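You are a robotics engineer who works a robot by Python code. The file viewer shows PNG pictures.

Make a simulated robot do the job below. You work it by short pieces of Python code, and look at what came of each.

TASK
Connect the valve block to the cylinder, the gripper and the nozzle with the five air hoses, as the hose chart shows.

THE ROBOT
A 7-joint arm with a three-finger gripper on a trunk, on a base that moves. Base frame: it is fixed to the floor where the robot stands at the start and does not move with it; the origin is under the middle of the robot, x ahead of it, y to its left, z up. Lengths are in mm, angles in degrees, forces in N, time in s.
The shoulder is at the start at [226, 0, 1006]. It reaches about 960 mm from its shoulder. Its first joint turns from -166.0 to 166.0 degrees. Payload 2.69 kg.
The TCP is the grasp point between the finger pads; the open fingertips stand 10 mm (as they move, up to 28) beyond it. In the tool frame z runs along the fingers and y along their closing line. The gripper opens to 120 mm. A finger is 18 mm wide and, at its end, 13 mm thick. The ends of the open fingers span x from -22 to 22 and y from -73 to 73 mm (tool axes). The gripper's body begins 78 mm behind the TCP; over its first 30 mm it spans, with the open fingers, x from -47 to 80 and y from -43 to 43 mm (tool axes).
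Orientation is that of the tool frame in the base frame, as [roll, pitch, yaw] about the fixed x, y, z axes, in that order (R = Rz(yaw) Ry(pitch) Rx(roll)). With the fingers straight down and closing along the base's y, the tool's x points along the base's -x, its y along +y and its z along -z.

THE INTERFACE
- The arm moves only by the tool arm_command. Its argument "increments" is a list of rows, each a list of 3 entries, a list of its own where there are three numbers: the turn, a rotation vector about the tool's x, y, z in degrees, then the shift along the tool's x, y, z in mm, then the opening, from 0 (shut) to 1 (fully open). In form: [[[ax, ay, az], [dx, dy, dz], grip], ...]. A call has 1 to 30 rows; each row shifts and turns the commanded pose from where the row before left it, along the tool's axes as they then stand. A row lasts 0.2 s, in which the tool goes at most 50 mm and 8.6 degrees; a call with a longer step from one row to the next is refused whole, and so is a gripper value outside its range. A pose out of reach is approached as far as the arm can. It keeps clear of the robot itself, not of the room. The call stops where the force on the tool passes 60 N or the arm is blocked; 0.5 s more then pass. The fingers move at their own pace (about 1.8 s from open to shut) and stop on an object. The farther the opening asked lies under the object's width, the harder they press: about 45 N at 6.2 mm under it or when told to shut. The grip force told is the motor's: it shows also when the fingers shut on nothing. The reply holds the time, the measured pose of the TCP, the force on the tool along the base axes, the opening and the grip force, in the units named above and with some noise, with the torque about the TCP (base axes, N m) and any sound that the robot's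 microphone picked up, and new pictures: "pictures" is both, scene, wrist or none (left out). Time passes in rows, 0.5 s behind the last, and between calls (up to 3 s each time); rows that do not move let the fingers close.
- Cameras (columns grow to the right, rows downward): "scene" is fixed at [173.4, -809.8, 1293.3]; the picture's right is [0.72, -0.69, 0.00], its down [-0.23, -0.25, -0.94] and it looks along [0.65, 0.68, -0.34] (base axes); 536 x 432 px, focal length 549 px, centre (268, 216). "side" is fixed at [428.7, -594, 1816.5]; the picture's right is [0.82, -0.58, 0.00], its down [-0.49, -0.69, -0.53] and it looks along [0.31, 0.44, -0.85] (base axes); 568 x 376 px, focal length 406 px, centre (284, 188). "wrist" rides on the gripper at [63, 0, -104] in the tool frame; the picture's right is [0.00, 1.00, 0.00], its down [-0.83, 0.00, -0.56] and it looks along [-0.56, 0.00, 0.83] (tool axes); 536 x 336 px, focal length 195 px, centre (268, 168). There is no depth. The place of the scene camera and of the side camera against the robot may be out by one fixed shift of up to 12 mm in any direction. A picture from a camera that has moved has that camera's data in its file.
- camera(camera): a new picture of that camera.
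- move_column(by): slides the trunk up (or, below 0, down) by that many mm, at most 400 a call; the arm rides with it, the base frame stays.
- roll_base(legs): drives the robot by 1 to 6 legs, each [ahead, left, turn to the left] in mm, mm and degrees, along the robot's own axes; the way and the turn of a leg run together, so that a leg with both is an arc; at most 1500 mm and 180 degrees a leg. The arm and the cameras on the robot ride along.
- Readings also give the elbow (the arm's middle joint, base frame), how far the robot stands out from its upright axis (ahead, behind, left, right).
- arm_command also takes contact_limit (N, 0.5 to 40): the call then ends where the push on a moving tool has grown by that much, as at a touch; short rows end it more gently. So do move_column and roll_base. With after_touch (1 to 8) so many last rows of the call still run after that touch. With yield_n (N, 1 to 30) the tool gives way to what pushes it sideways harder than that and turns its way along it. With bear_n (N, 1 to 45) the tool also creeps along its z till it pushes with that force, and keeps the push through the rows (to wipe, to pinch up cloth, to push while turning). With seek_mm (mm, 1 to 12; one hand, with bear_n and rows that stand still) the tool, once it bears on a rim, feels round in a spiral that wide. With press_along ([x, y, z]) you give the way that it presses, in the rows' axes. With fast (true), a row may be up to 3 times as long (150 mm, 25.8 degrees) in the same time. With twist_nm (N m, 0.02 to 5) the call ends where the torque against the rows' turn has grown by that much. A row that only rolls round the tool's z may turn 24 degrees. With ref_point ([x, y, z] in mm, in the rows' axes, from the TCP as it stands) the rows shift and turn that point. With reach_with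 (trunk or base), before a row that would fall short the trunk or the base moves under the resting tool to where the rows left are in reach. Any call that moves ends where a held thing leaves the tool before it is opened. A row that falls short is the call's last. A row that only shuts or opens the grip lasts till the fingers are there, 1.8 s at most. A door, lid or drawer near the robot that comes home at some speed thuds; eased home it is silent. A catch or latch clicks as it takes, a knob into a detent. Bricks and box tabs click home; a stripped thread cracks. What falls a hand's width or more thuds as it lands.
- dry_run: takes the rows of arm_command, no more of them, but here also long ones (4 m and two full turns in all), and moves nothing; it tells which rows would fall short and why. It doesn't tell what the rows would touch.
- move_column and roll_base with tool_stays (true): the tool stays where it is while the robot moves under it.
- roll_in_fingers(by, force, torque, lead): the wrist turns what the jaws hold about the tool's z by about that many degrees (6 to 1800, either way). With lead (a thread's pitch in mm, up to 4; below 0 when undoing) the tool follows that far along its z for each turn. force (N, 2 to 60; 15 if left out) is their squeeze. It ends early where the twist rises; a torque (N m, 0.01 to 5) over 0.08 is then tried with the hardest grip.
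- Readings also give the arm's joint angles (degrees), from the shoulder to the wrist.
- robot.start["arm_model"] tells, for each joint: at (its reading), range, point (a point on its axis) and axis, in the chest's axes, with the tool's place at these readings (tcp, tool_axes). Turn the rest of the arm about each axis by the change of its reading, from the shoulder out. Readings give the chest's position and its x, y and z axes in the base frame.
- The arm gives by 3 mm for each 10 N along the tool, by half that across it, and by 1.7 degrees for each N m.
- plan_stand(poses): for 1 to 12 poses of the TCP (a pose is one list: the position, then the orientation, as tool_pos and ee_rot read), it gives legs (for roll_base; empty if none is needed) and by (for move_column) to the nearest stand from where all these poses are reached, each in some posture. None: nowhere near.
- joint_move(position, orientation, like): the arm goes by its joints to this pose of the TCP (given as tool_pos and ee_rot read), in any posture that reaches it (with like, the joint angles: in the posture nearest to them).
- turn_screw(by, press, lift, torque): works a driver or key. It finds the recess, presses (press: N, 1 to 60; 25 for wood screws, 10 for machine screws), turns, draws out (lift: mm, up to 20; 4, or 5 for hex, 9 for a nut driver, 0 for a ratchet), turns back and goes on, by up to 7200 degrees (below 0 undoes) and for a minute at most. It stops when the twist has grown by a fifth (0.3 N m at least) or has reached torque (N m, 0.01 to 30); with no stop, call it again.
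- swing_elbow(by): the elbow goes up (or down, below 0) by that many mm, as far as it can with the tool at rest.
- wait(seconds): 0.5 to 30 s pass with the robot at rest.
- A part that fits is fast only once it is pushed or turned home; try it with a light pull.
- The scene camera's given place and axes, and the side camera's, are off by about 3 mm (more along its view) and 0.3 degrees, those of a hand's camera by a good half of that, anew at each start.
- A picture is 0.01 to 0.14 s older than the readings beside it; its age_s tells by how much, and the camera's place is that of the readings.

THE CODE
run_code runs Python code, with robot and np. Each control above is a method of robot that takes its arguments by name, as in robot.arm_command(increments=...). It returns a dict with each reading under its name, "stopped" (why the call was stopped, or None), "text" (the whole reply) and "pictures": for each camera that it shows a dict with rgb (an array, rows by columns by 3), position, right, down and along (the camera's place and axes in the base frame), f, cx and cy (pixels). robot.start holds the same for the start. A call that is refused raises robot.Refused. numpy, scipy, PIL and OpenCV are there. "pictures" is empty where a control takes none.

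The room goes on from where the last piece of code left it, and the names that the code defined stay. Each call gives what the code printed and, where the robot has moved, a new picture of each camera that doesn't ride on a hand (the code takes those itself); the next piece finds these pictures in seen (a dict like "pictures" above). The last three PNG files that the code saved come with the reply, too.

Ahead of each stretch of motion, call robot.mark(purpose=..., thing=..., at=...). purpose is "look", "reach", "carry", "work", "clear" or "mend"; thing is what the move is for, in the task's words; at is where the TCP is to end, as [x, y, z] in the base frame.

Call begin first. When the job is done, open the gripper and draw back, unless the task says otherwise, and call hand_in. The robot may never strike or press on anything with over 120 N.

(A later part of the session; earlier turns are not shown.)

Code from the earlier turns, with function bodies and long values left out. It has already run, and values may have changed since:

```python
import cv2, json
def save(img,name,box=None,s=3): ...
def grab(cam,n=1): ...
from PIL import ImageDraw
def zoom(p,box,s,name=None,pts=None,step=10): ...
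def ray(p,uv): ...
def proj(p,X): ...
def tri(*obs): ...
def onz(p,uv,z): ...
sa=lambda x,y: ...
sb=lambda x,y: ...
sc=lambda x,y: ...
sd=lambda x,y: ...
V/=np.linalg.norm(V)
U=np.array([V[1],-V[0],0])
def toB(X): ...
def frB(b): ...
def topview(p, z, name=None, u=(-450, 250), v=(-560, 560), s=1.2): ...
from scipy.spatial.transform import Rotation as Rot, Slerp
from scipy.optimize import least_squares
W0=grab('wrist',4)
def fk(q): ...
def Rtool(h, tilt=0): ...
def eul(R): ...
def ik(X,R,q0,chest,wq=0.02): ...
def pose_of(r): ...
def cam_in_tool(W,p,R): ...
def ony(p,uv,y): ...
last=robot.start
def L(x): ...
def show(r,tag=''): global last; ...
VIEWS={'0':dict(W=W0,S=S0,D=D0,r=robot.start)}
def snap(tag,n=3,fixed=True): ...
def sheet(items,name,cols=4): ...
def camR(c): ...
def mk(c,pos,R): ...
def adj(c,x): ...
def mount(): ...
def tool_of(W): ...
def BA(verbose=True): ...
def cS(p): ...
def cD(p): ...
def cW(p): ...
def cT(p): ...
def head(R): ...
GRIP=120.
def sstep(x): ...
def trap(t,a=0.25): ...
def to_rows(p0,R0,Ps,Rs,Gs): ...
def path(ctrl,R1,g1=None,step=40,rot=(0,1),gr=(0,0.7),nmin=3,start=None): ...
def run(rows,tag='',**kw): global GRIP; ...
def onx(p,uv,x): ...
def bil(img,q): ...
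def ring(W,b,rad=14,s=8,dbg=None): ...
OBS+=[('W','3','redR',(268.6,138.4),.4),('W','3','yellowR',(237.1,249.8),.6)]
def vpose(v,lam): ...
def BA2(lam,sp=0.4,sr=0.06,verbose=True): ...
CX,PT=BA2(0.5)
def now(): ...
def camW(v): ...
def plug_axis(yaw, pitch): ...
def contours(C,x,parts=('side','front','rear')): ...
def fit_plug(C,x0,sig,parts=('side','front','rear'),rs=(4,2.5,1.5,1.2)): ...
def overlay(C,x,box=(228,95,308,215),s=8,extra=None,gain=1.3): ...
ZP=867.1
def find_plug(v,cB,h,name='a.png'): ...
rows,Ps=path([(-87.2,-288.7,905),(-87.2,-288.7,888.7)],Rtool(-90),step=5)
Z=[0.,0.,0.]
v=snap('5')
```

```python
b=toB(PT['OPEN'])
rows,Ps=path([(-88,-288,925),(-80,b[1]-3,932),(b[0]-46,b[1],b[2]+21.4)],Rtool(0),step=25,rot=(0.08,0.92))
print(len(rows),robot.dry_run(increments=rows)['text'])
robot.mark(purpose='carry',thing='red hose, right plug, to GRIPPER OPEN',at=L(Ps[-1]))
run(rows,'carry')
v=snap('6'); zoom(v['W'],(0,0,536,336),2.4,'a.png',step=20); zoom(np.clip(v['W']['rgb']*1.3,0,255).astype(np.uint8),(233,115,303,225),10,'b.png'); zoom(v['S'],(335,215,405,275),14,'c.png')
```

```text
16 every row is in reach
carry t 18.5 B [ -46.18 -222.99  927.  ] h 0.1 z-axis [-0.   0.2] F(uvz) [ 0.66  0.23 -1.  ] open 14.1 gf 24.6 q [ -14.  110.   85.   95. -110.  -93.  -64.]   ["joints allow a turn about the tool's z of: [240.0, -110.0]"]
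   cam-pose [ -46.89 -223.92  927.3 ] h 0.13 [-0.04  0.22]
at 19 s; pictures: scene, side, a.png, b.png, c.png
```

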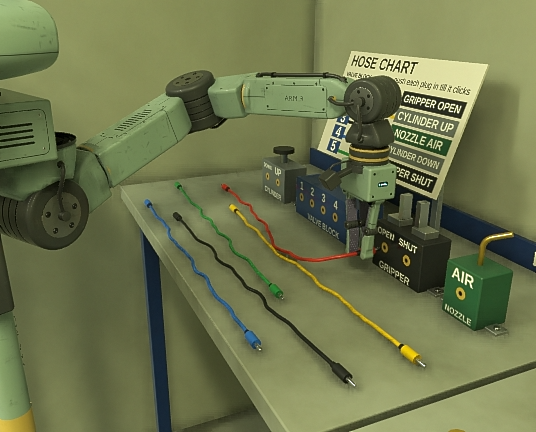

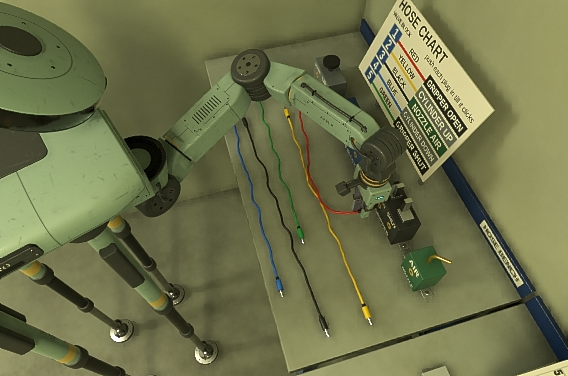

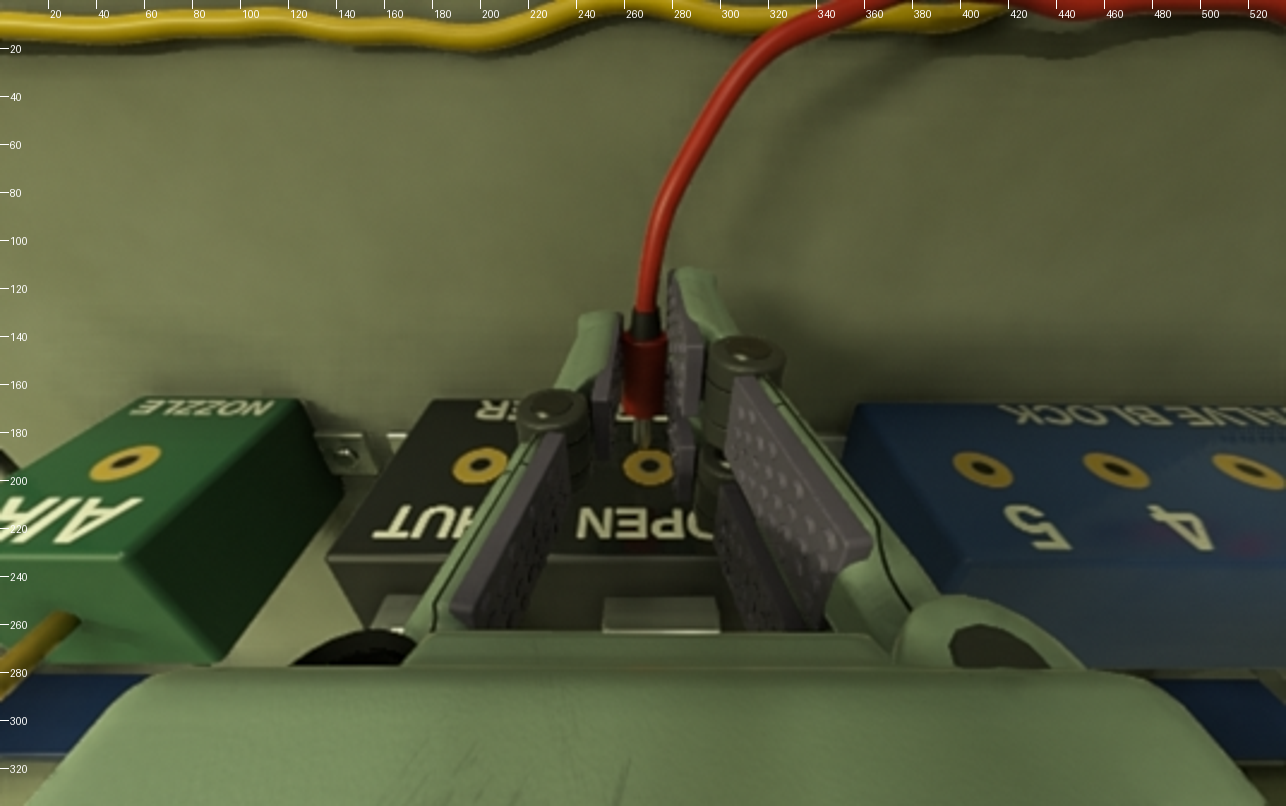

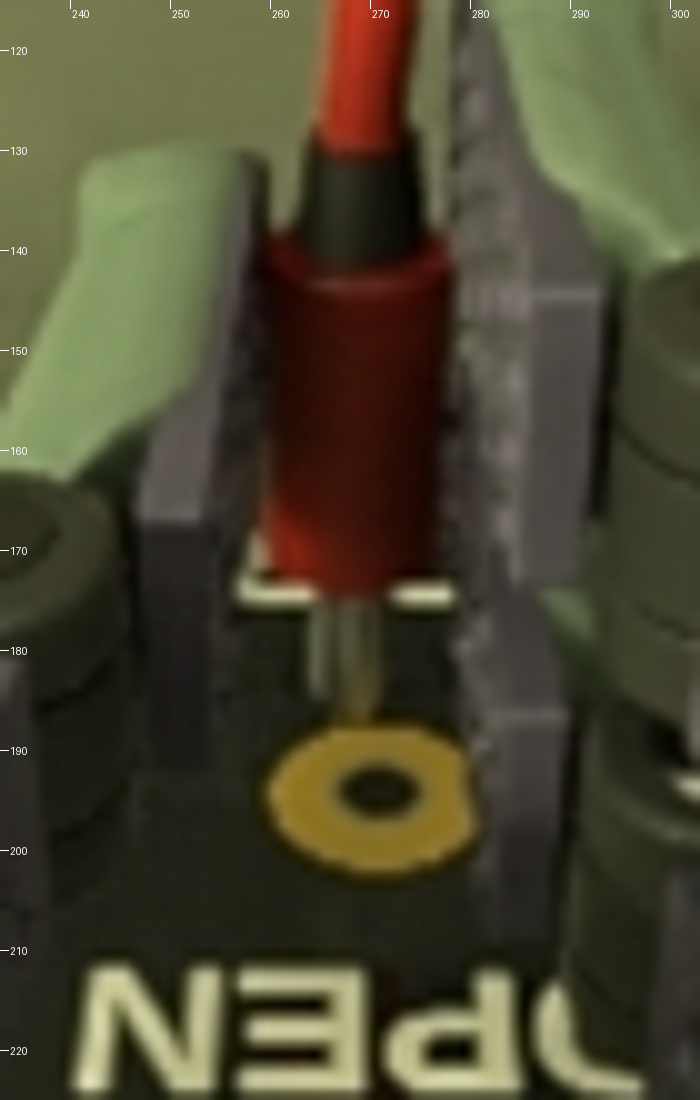

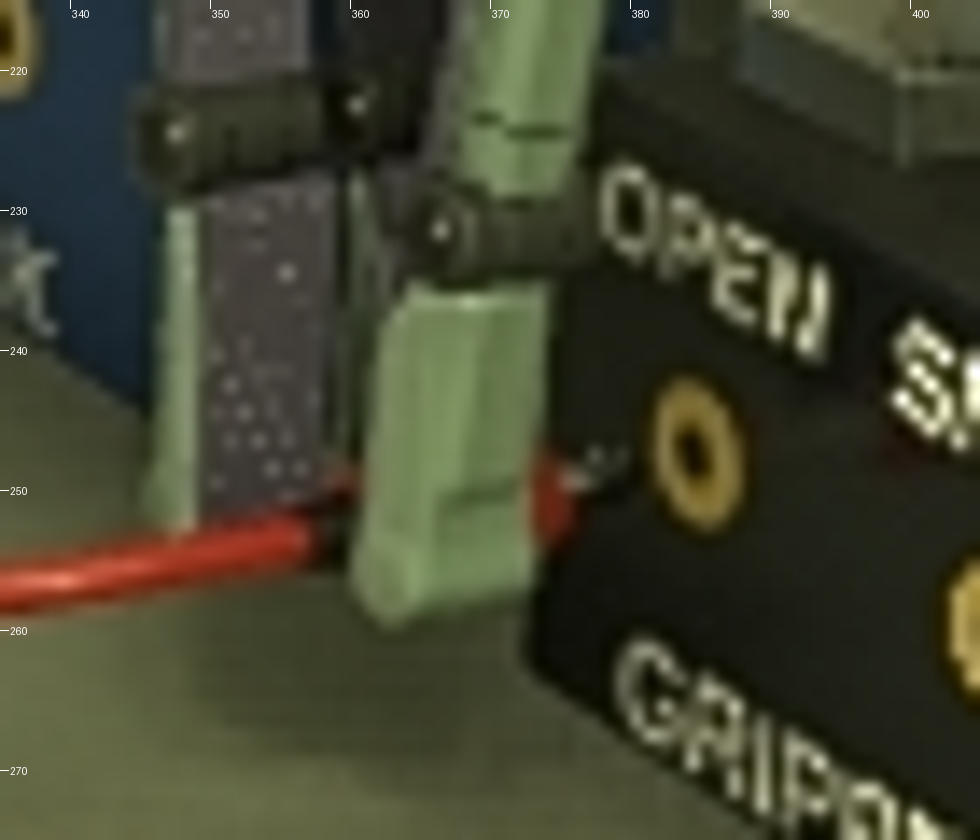

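```python
dbg=[]
for n in ['OPEN','SHUT','AIR','5','4','3']:
    uv,B,rr=ring(camW(v),toB(PT[n]),dbg=dbg); print(n,uv,B,rr); OBS.append(('W','6',n,uv,.25))
sheet(dbg,'b.png',6)
Mp,MR=mount(); print(Mp)
CX,PT=BA2(0.5); print(cT(W0)['position'])
def aim(v,n,x0,name='a.png',parts=('side','front','rear','pin','collar')):
    p,R=vpose(v,0.5); C=cT(v['W'])
    x,e=fit_plug(C,x0,np.array([1.5,1.5,.05,3,.3]),parts,rs=(2,1.2,1.0))
    a=plug_axis(x[3],x[4]); tip=toB(p+R@(x[:3]+16*a)); aw=R@a; hh=np.degrees(np.arctan2(aw@V,aw@U))
    uv,B,rr=ring(camW(v),toB(PT[n]))
    an=np.radians(np.arange(0,360,15)); ex=proj(camW(v),frB(B+9*np.stack([0*an,np.cos(an),np.sin(an)],1)))
    overlay(C,x,(233,115,303,215),9,ex).save(name)
    print('plug in tool',x,'rms %.2f'%e,'heading %.2f'%hh,'\ntip',tip,'port seen',B,'r %.2f'%rr,'port map',toB(PT[n]),'diff',B-tip)
    return x,tip,B,hh
x,tip,B,hh=aim(v,'OPEN',[-22,-.5,21.4,-1,0])
```

```text
OPEN [270.63 194.45] [  -0.84 -222.03  906.57] 9.061950729554818
SHUT [200.3  193.99] [  -1.01 -280.59  906.51] 9.046292877414608
AIR [ 53.23 192.64] [  -1.14 -402.98  905.64] 9.506000742004401
5 [409.43 195.52] [  -0.82 -106.15  907.26] 8.8545154421271
4 [465.09 196.02] [ -0.73 -59.6  907.54] 8.877335980493893
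3 [520.45 196.32] [ -0.66 -13.02 907.58] 8.94727076355119
[  61.9    -0.99 -104.8 ]
lam 0.5 chi2 95.83018077743917
S [ 0.76  1.31  0.7  -0.14  0.06  0.06] 
D [-0.5   0.87  0.96 -0.11  0.13  0.13] 
W [ 0.22 -1.15  1.46  0.38 -0.1  -0.11] [0.23 0.56 0.81 0.09 0.08 0.07] 
shift [ -1.74  -4.53 -11.29] rest [  8.93 -37.79 903.95   1.47   3.05 866.4   18.01] [0.92 0.97 1.03 0.65 1.75 1.03 0.45]
{'0': array([ 0.39, -0.01,  0.69,  0.  , -0.06,  0.02]), '1': array([-0.32,  0.04, -0.21,  0.  , -0.  , -0.  ]), '2': array([ 0.49, -0.05, -0.21, -0.03,  0.03,  0.  ]), '3': array([ 0.17,  0.26, -0.4 , -0.01,  0.01, -0.01]), '6': array([-0.73, -0.22,  0.17,  0.05,  0.  , -0.01])}
1 [  1.76  89.94 903.95]
2 [  1.59  41.75 903.95]
3 [  1.47  -7.04 903.95]
4 [  1.35 -55.04 903.95]
5 [   1.15 -103.08  903.95]
AIR [   0.23 -406.76  903.9 ]
DOWN [  2.3  274.67 903.94]
OPEN [   0.82 -222.28  903.97]
SHUT [   0.55 -282.04  903.95]
UP [  2.1  214.01 903.95]
blackR [-226.68 -453.78  866.41]
blueR [-297.74 -339.68  866.27]
greenR [-208.87 -224.56  866.28]
redR [ -87.1  -298.64  866.47]
yellowR [-124.4  -458.06  866.58]
('D', '0', 'AIR') [-0.16 -0.41]
('W', '0', 'blackR') [-0.45  0.99]
('W', '2', 'blackR') [ 0.08 -1.35]
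[  62.04   -0.77 -102.94]
plug in tool [-21.53  -0.79  21.4   -1.31  -0.06] rms 0.44 heading -1.18 
tip [  -9.39 -224.63  905.84] port seen [   0.82 -221.64  904.47] r 9.26 port map [   0.82 -222.28  903.97] diff [10.21  2.99 -1.37]
at 19 s; pictures: b.png, a.png
```

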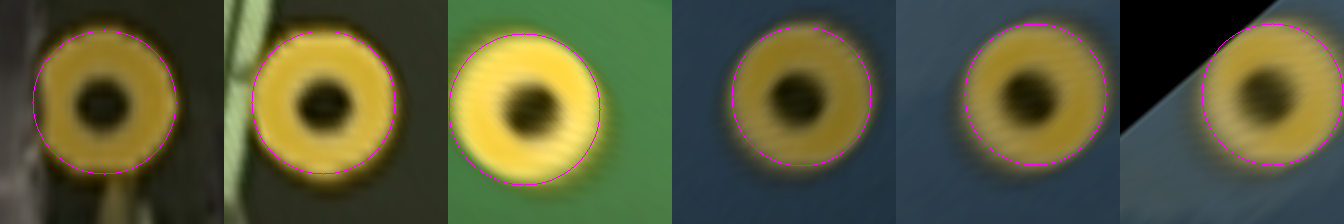

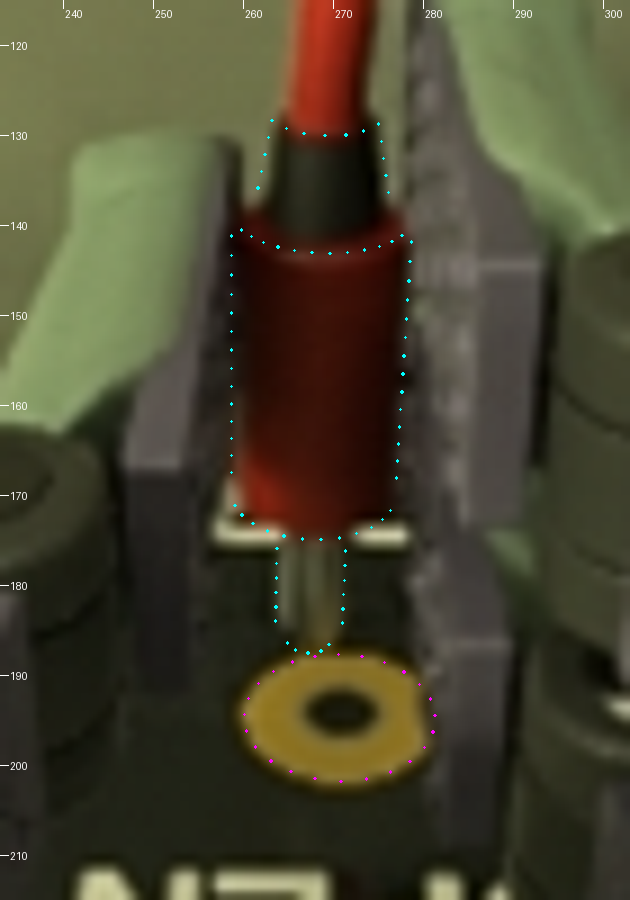

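```python
def insert_rows(x,du,dv,dz,dh,over=2.0):
    p0,R0=now(); tipT=x[:3]+16*plug_axis(x[3],x[4]); t0=p0+R0@tipT
    tot=du+16+over; n=int(np.ceil((tot-4)/3.2)); us=np.r_[1.5,4,np.linspace(4,tot,n+1)[1:]]; fr=np.r_[.55,1,np.ones(n)]
    Rs=[Rot.from_euler('z',dh*a,degrees=True).as_matrix()@R0 for a in fr]
    Ps=[t0+U*u+(V*dv+np.array([0,0,dz]))*a-R@tipT for u,a,R in zip(us,fr,Rs)]
    return to_rows(p0,R0,Ps,Rs,[GRIP]*len(Ps)),Ps
rows,Ps=insert_rows(x,10,2.9,-0.9,1.0)
robot.mark(purpose='work',thing='red hose plug into GRIPPER OPEN',at=L(Ps[-1]))
run(rows,'insert',contact_limit=15); print(last['moment'])
v=snap('7'); zoom(np.clip(v['W']['rgb']*1.3,0,255).astype(np.uint8),(233,115,303,215),9,'b.png'); zoom(v['S'],(345,215,415,275),12,'c.png')
```

```text
insert t 21.0 B [ -21.25 -221.6   926.7 ] h 1.0 z-axis [-0.3   0.09] F(uvz) [-10.14  -0.99   2.  ] open 14.1 gf 24.6 q [ -11.  109.   86.   89. -109.  -95.  -61.]   ["joints allow a turn about the tool's z of: [230.0, -110.0]", 'heard: snap']
   cam-pose [ -22.1  -222.27  926.56] h 0.91 [-0.33  0.08]
[0.04, 0.08, -0.02]
at 21 s; pictures: scene, side, b.png, c.png
```

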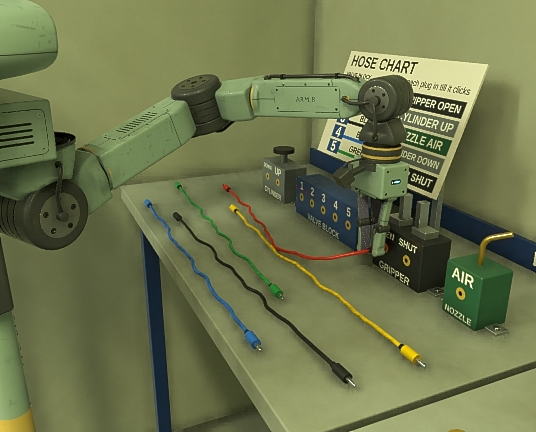

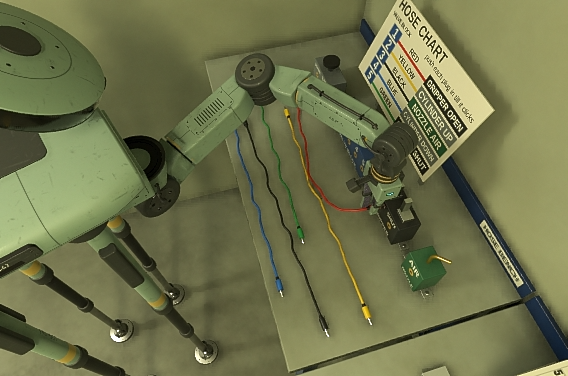

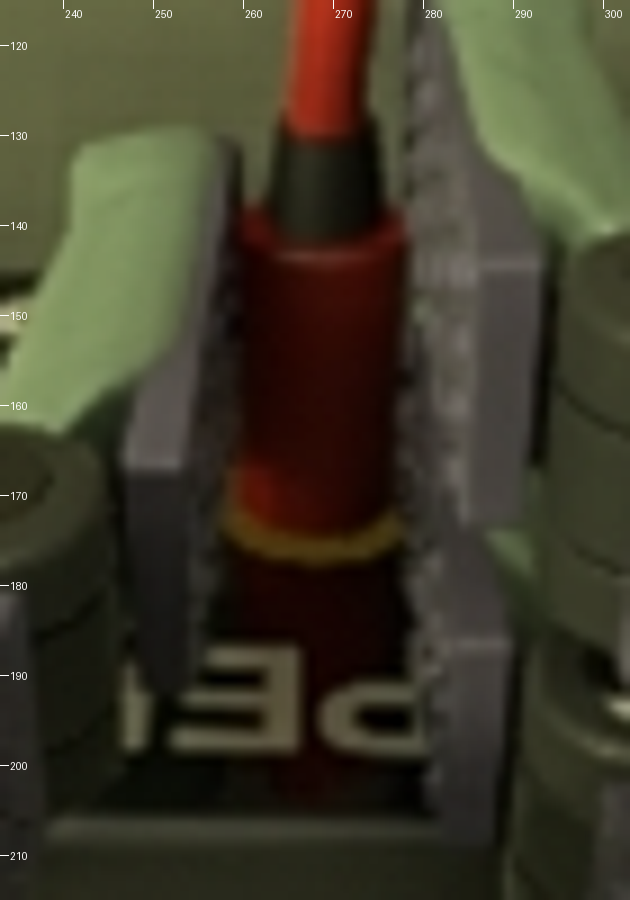

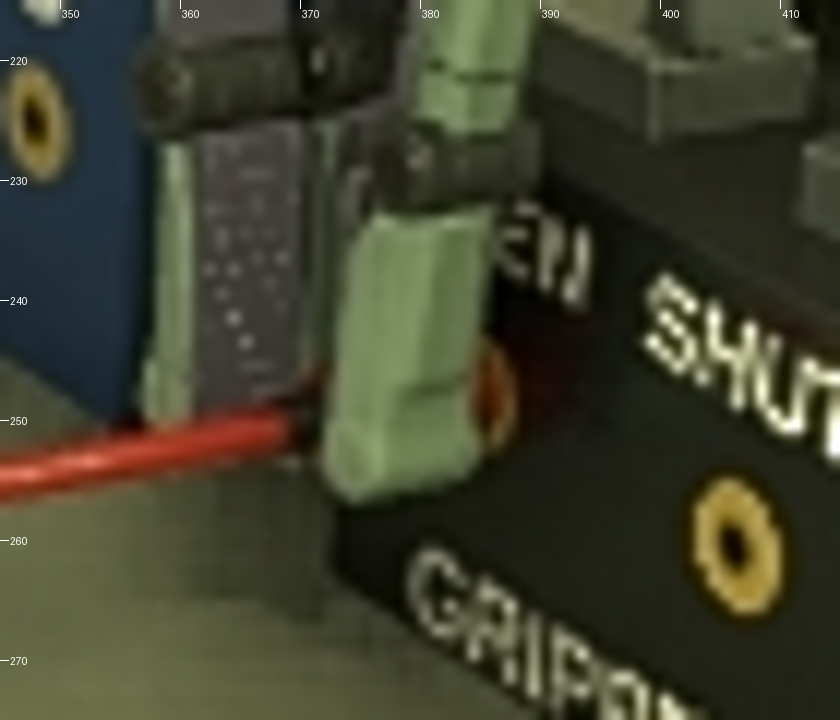

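```python
robot.mark(purpose='work',thing='red hose plug in GRIPPER OPEN, light pull',at=L(now()[0]-1*U))
g=GRIP/120
r=run([[Z,[1,0,0],g],[Z,[1,0,0],g]],'pull')
fu=np.array(r['ft_force'])@U
if fu<3:
    d=(5-fu)/3.8; r=run([[Z,[d/2,0,0],g],[Z,[d/2,0,0],g]],'pull')
v=snap('8'); zoom(np.clip(v['W']['rgb']*1.3,0,255).astype(np.uint8),(233,115,303,215),9,'b.png'); topview(cS(v['S']),865,'a.png')
```

```text
pull t 21.6 B [ -21.16 -221.57  926.6 ] h 0.8 z-axis [-0.1  0.1] F(uvz) [-4.92 -1.08  2.8 ] open 14.1 gf 25.2 q [ -12.  109.   86.   90. -109.  -94.  -61.]   ["joints allow a turn about the tool's z of: [230.0, -110.0]"]
   cam-pose [ -22.86 -222.49  926.89] h 0.89 [-0.1  0.1]
pull t 22.3 B [ -21.34 -221.64  926.4 ] h 0.9 z-axis [0.3 0. ] F(uvz) [ 2.65 -1.83  2.5 ] open 14.1 gf 24.7 q [ -12.  109.   86.   90. -109.  -93.  -61.]   ["joints allow a turn about the tool's z of: [230.0, -110.0]"]
   cam-pose [ -22.51 -221.63  925.91] h 0.95 [0.3 0. ]
at 22 s; pictures: scene, side, b.png, a.png
```

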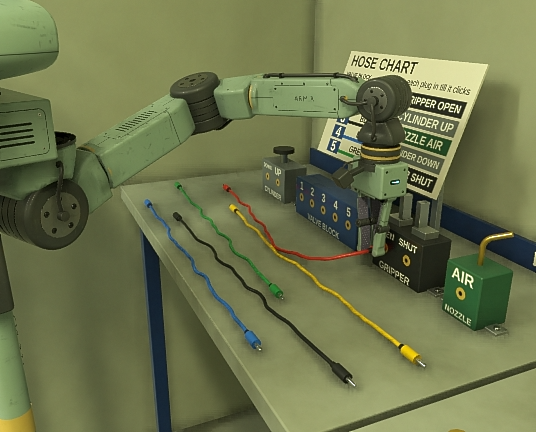

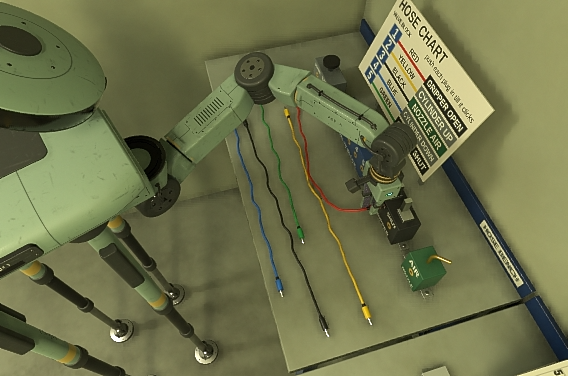

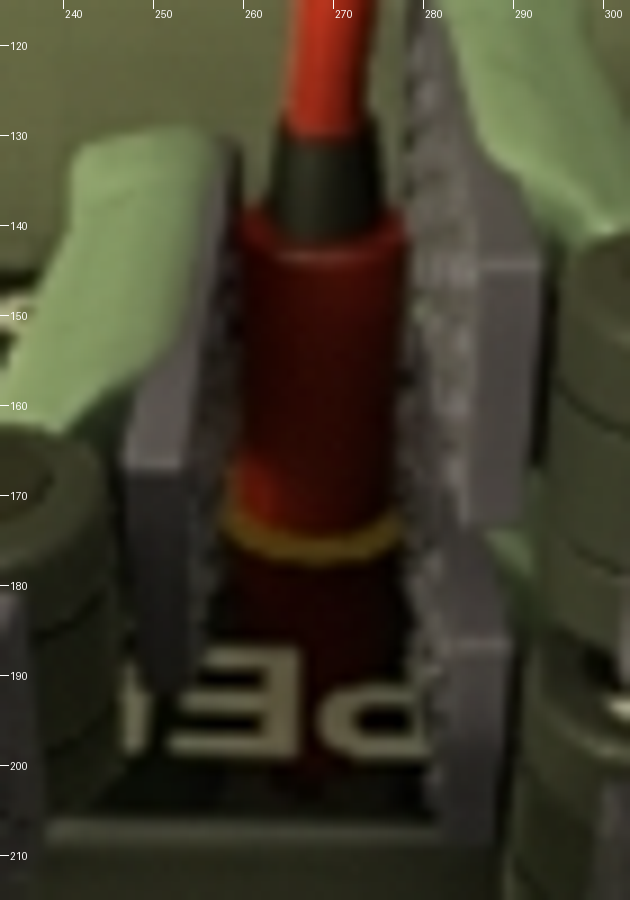

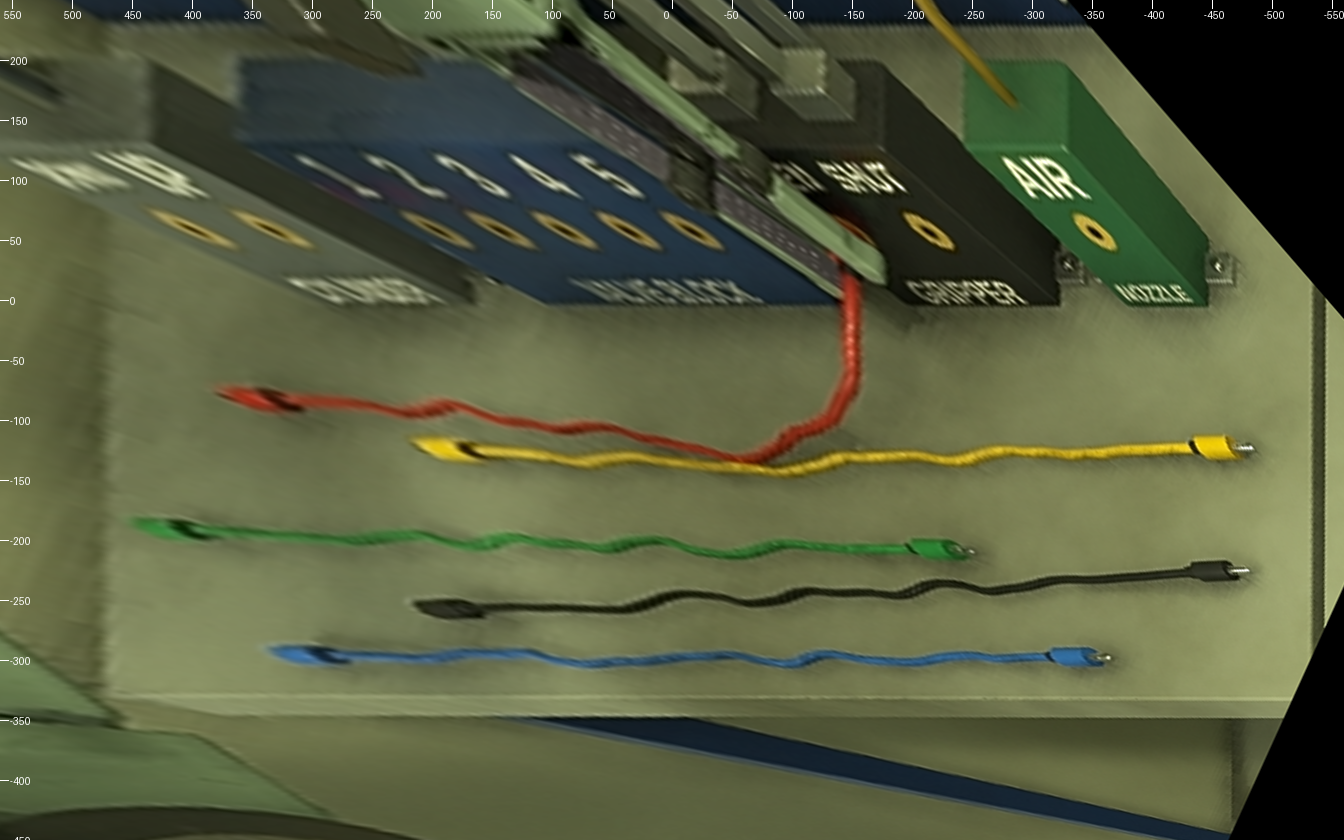

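```python
def release_and_go(thing_old,thing_new,cB,h,zt=985,op=28,zpre=918):
    global GRIP
    p,R=now(); b=toB(p); tgt=np.array([cB[0]-9.6*np.cos(np.radians(h)),cB[1]-9.6*np.sin(np.radians(h)),zpre])
    g0=GRIP; GRIP=28
    rows,Ps=path([(b[0]-10,b[1],b[2]+22),(b[0]-22,b[1],zt),(tgt[0],tgt[1],zt),tgt],Rtool(h),op,step=45,rot=(0.2,0.92),gr=(0.3,0.7))
    GRIP=g0
    t=robot.dry_run(increments=rows[:30])['text']; print(len(rows),t); assert 'every row' in t
    robot.mark(purpose='clear',thing=thing_old,at=L(p))
    run([[Z,Z,28/120]],'open')
    robot.mark(purpose='reach',thing=thing_new,at=L(Ps[-1]-[0,0,zpre-888.5]))
    rows,Ps=path([(b[0]-10,b[1],b[2]+22),(b[0]-22,b[1],zt),(tgt[0],tgt[1],zt),tgt],Rtool(h),op,step=45,rot=(0.2,0.92),gr=(0.3,0.7))
    return run(rows,'pre')
ZP=866.6
release_and_go('red hose plug in GRIPPER OPEN','red hose, left plug',(-83,342),86)
v=snap('9'); zoom(v['W'],(0,0,536,336),2.4,'b.png',step=20)
topview(camW(v),ZP,'c.png',(-130,-40),(280,400),8)
```

```text
19 every row is in reach
open t 23.1 B [ -23.48 -220.37  924.4 ] h 1.0 z-axis [-0.1  0.2] F(uvz) [0.03 0.22 0.1 ] open 27.1 gf 0.1 q [ -12.  109.   86.   90. -109.  -94.  -61.]   ['mean force: [0.56, -0.76, 0.91]', "joints allow a turn about the tool's z of: [230.0, -110.0]"]
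   cam-pose [ -24.04 -221.16  925.27] h 0.98 [-0.13  0.2 ]
pre t 27.5 B [-85.91 332.7  916.  ] h 86.2 z-axis [ 0.2  -0.01] F(uvz) [0.92 0.11 0.2 ] open 27.1 gf 0.1 q [ -60.  106.   90.   72. -106.  -95.  -80.]   ["joints allow a turn about the tool's z of: [250.0, -100.0]"]
   cam-pose [-85.98 331.03 916.08] h 86.23 [ 0.2  -0.03]
at 27 s; pictures: scene, side, b.png, c.png
```

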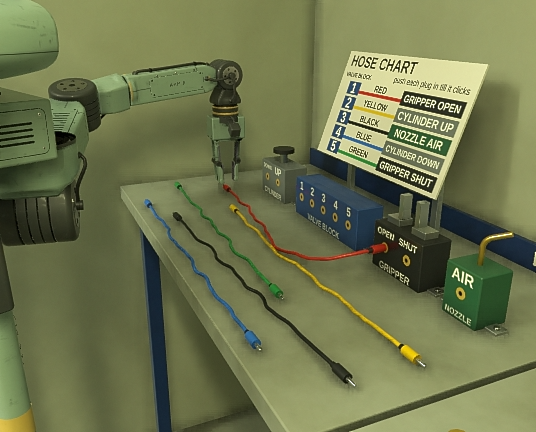

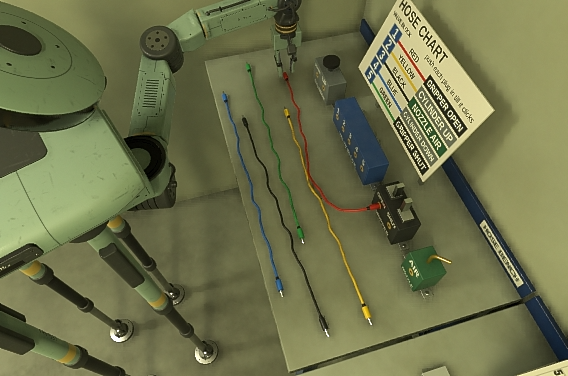

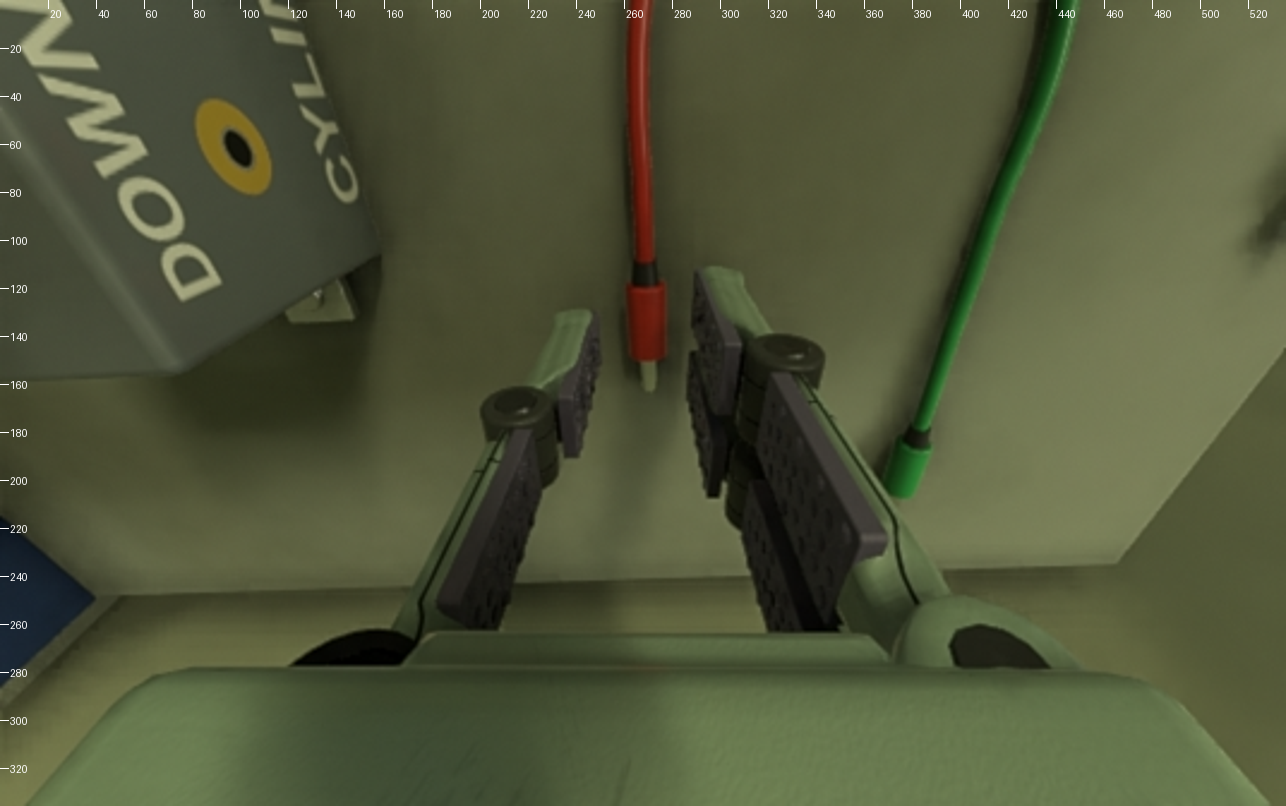

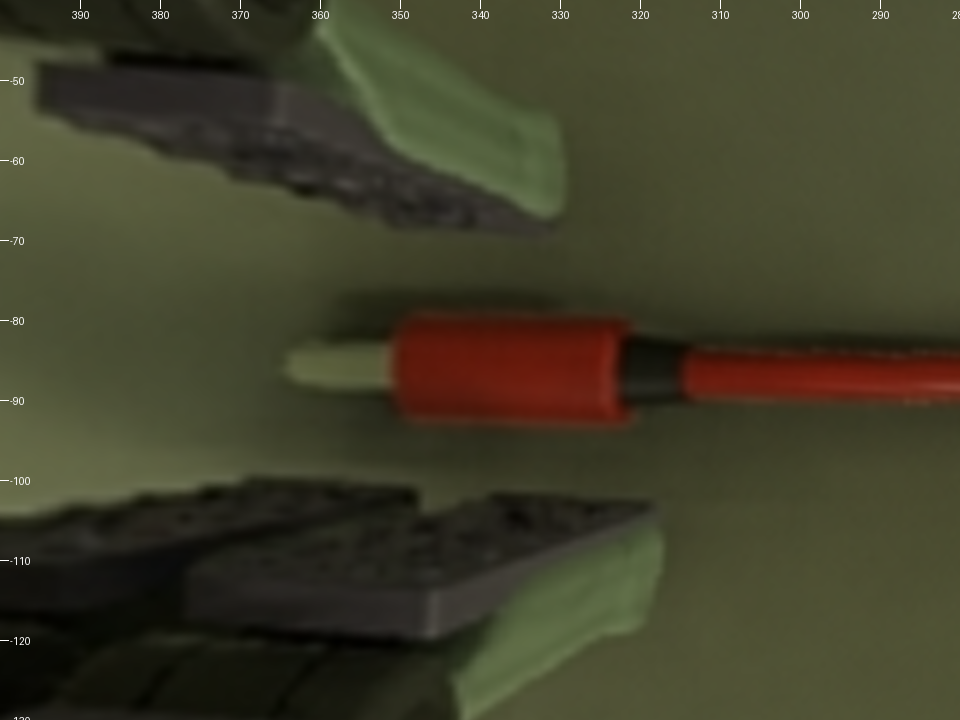

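```python
uv,B,rr=ring(camW(v),toB(PT['DOWN'])); print(uv,B,rr); OBS.append(('W','9','DOWN',uv,.3))
Mp,MR=mount(); print(Mp)
CX,PT=BA2(0.5); print(cT(W0)['position']); ZP=CX[26]
F,hh=find_plug(v,(-86,335),89); print(toB(now()[0]))
```

```text
[98.71 62.06] [  2.3  273.58 901.09] 9.260063134817996
[  62.62   -1.1  -104.7 ]
lam 0.5 chi2 103.49451743522171
S [ 1.05  1.45 -0.05 -0.18 -0.03  0.05] 
D [-0.51  0.44  1.31 -0.2   0.06  0.06] 
W [ 0.26 -0.47  1.78  0.41 -0.07 -0.19] [0.23 0.56 0.8  0.09 0.08 0.05] 
shift [ -0.4   -4.87 -10.84] rest [  9.04 -37.73 903.87   0.77   0.54 866.36  18.04] [0.92 0.97 1.02 0.38 1.   1.03 0.45]
{'0': array([ 0.31, -0.11,  0.66,  0.01, -0.06,  0.03]), '1': array([-0.25, -0.02, -0.14,  0.  , -0.  ,  0.  ]), '2': array([ 0.52,  0.  , -0.24, -0.03,  0.03, -0.  ]), '3': array([ 0.2 ,  0.45, -0.45, -0.  ,  0.  , -0.02]), '6': array([-1.04, -0.17, -0.02,  0.05,  0.01, -0.03]), '9': array([ 0.26, -0.13,  0.22,  0.01,  0.  , -0.01])}
1 [  0.84  89.44 903.87]
2 [  0.79  41.34 903.87]
3 [  0.81  -7.47 903.87]
4 [  0.81 -55.32 903.88]
5 [   0.72 -103.25  903.87]
AIR [   0.52 -406.69  903.82]
DOWN [  0.86 273.88 903.85]
OPEN [   0.71 -222.26  903.9 ]
SHUT [   0.54 -282.01  903.87]
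UP [  0.87 213.24 903.87]
blackR [-226.36 -453.93  866.37]
blueR [-297.68 -339.9   866.22]
greenR [-209.01 -224.82  866.24]
redR [ -87.12 -298.74  866.42]
yellowR [-124.14 -458.15  866.55]
('D', '0', 'AIR') [-0.11 -0.4 ]
('W', '0', 'blackR') [-0.67  1.04]
('W', '2', 'blackR') [ 0.16 -1.4 ]
[  62.02   -0.84 -102.96]
plug in tool [-15.74   1.13  49.77   2.1   -0.01] rms 0.32 front B [-85.94 347.17 866.36] heading 88.33
[-86.02 331.41 916.14]
at 27 s; pictures: a.png
```

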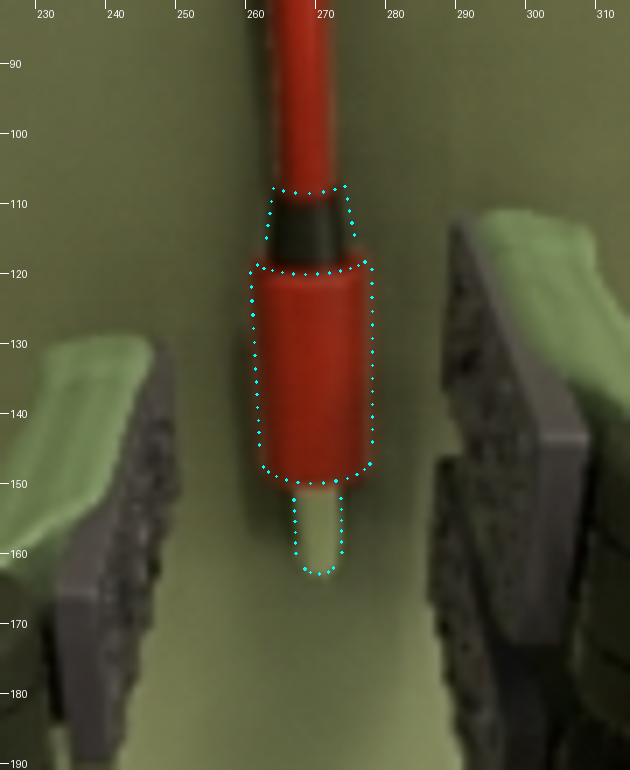

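```python
def contours(C,x,parts=('side','front','rear')):
    f=x[:3]; a=plug_axis(x[3],x[4]); w=C['position']-f; e1=w-(w@a)*a; d=np.linalg.norm(e1); e1/=d; e2=np.cross(a,e1)
    out=[]
    def line(r0,r1,s0,s1,n):
        for sg in (1,-1):
            t=np.linspace(0,1,n)[:,None]; r=r0+(r1-r0)*t; c=r/d
            out.append(f+a*(s0+(s1-s0)*t)+r*(c*e1+sg*np.sqrt(1-c*c)*e2))
    def arc(r,s,n,lim=70):
        t=np.radians(np.linspace(-lim,lim,n))[:,None]; out.append(f+a*s+r*(np.cos(t)*e1+np.sin(t)*e2))
    if 'side' in parts: line(6.6,6.6,-24,-2,14)
    if 'front' in parts: arc(6.6,0,12)
    if 'rear' in parts: arc(6.6,-26,12,60)
    if 'pin' in parts: line(2.9,2.9,6,13,6)
    if 'tip' in parts: arc(2,16,5)
    if 'collar' in parts: line(4.5,3.8,-28,-33.5,5); arc(3.8,-34,5,45)
    return [proj(C,o) for o in out]
BACK=22.6
def grasp(thing,F,hh,dz=22.0):
    global ZG
    t=np.array([F[0]-BACK*np.cos(np.radians(hh)),F[1]-BACK*np.sin(np.radians(hh)),ZP+dz])
    rows,Ps=path([(t[0],t[1],t[2]+20),(t[0],t[1],t[2]+12),t],Rtool(hh),step=8,rot=(0,.7),nmin=5)
    robot.mark(purpose='reach',thing=thing,at=L(Ps[-1]))
    r=run(rows+[[Z,Z,9.5/120],[Z,Z,9.5/120]],'grasp')
    v=snap('g%d'%len(VIEWS)); ZG=toB(now()[0])[2]; print('z at grasp',ZG)
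    C=cT(v['W']); x,e=fit_plug(C,[-BACK,-.3,ZG-ZP,-.5,0],np.array([3,1.5,.05,4,.3]),('side','front','rear','collar'),rs=(3,2,1.2)); print('held',x,e)
    overlay(C,x,(233,115,303,215),7).save('g.png')
    return x
def carry(thing,n,x,via,step=40,rot=(0.1,0.9),gap=10):
    b=toB(PT[n]); p=toB(now()[0]); h=-x[3]
    R=Rtool(h); t=toB(frB([b[0]-gap,b[1],b[2]])-R@(x[:3]+16*plug_axis(x[3],0)))
    rows,Ps=path(via+[t],R,step=step,rot=rot)
    tx=robot.dry_run(increments=rows[:30])['text']; print(len(rows),tx); assert 'every row' in tx
    robot.mark(purpose='carry',thing=thing,at=L(Ps[-1]))
    return run(rows,'carry')
x=grasp('red hose, left plug',F,hh)
if 12.5<last['opening']<15 and last['grip_force']>15:
    carry('red hose, left plug, to valve port 1','1',x,[(-86,322,975),(-80,150,985),(-70,90,930)])
    v=snap('10'); x,tip,B,hh=aim(v,'1',x); zoom(v['W'],(0,0,536,336),2.4,'b.png',step=20)
```

```text
grasp t 29.9 B [-85.34 326.23 888.8 ] h 88.2 z-axis [ 0.09 -0.3 ] F(uvz) [ 0.23 -0.34  0.2 ] open 14.2 gf 22.3 q [ -60.  106.   92.   75. -106.  -92.  -84.]   ['mean force: [-0.48, -0.1, -0.22]', "joints allow a turn about the tool's z of: [250.0, -90.0]"]
   cam-pose [-85.87 324.55 889.2 ] h 88.19 [ 0.05 -0.29]
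z at grasp 889.2027799631661
held [-23.93  -1.45  22.84  -1.95  -0.15] 0.5036884284650639
16 every row is in reach
carry t 33.6 B [-47.04  89.34 926.1 ] h 2.0 z-axis [0.1 0. ] F(uvz) [-0.89  0.43  0.  ] open 14.2 gf 22.0 q [ -48.  105.   81.   95. -106.  -98.  -32.]   ["joints allow a turn about the tool's z of: [200.0, -140.0]"]
   cam-pose [-47.53  89.47 926.68] h 2.01 [0.08 0.  ]
plug in tool [-23.92  -1.01  22.82  -1.68  -0.59] rms 0.42 heading 0.34 
tip [ -7.56  89.4  904.08] port seen [  0.84  89.68 904.55] r 9.01 port map [  0.84  89.44 903.87] diff [8.4  0.28 0.47]
at 34 s; pictures: scene, side, g.png, a.png, b.png
```

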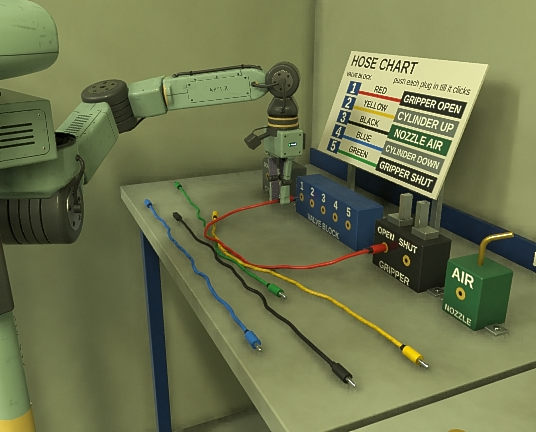

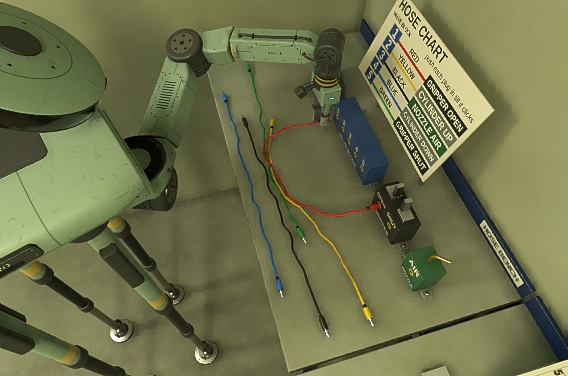

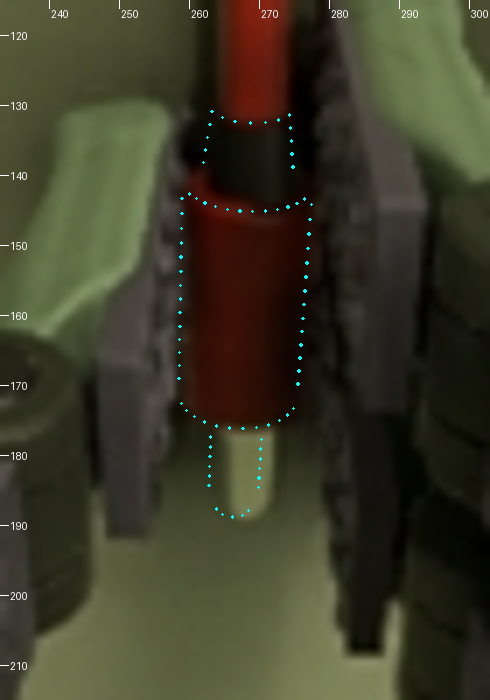

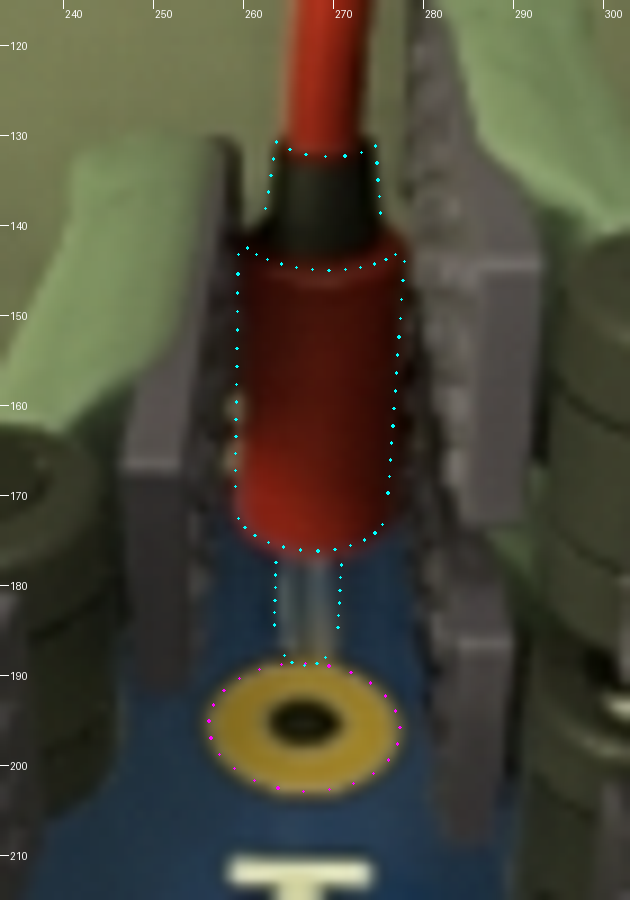

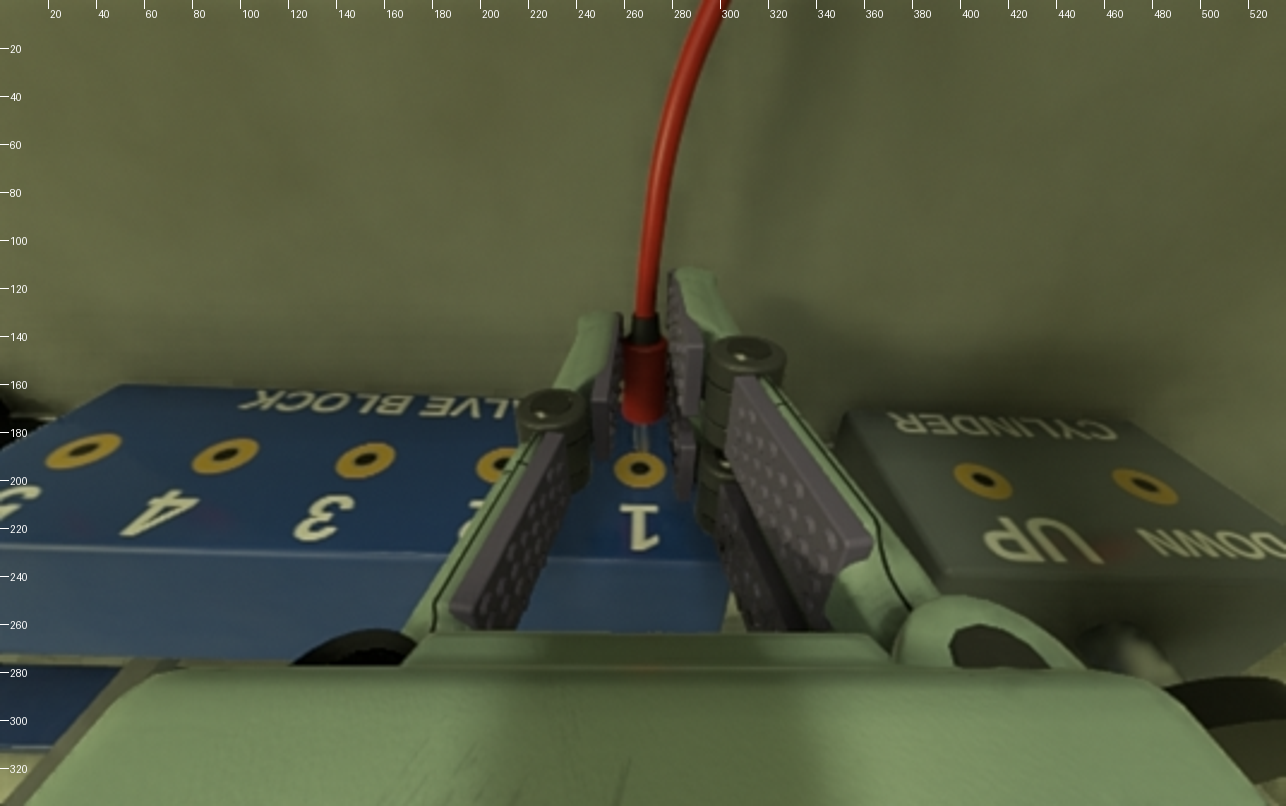

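```python
def push(thing,x,du,dv,dz,dh,over=2.2):
    rows,Ps=insert_rows(x,du,dv,dz,dh,over)
    robot.mark(purpose='work',thing=thing,at=L(Ps[-1]))
    r=run(rows,'insert',contact_limit=15); ok='snap' in r['text'] or 'click' in r['text']
    a=grab('wrist',2); ims=[zoom(np.clip(a['rgb']*1.5,0,255).astype(np.uint8),(238,120,298,205),7)]
    if ok:
        fu=np.array(r['ft_force'])@U; d=float(np.clip((4-fu)/2.8,1.2,6.5)); g=GRIP/120
        robot.mark(purpose='work',thing=thing+', light pull',at=L(now()[0]))
        run([[Z,[d/2,0,0],g],[Z,[d/2,0,0],g]],'pull')
        a=grab('wrist',2); ims.append(zoom(np.clip(a['rgb']*1.5,0,255).astype(np.uint8),(238,120,298,205),7))
    sheet(ims,'a.png'); return ok
ok=push('red hose plug into valve port 1',x,8.4,-0.2,0.1,-1.0)
v=snap('11'); topview(cS(v['S']),865,'b.png',(-360,20),(-520,480),1.5); topview(cD(v['D']),865,'c.png',(-360,20),(-520,480),1.5)
```

```text
insert t 36.2 B [-26.49  90.25 927.1 ] h 0.9 z-axis [-0.6  -0.01] F(uvz) [-13.28  -2.62   1.2 ] open 14.2 gf 22.3 q [ -44.  105.   82.   89. -105.  -99.  -29.]   ["joints allow a turn about the tool's z of: [200.0, -150.0]"]
   cam-pose [-26.42  89.71 927.59] h 0.92 [-0.63  0.01]
at 36 s; pictures: scene, side, a.png, b.png, c.png
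```

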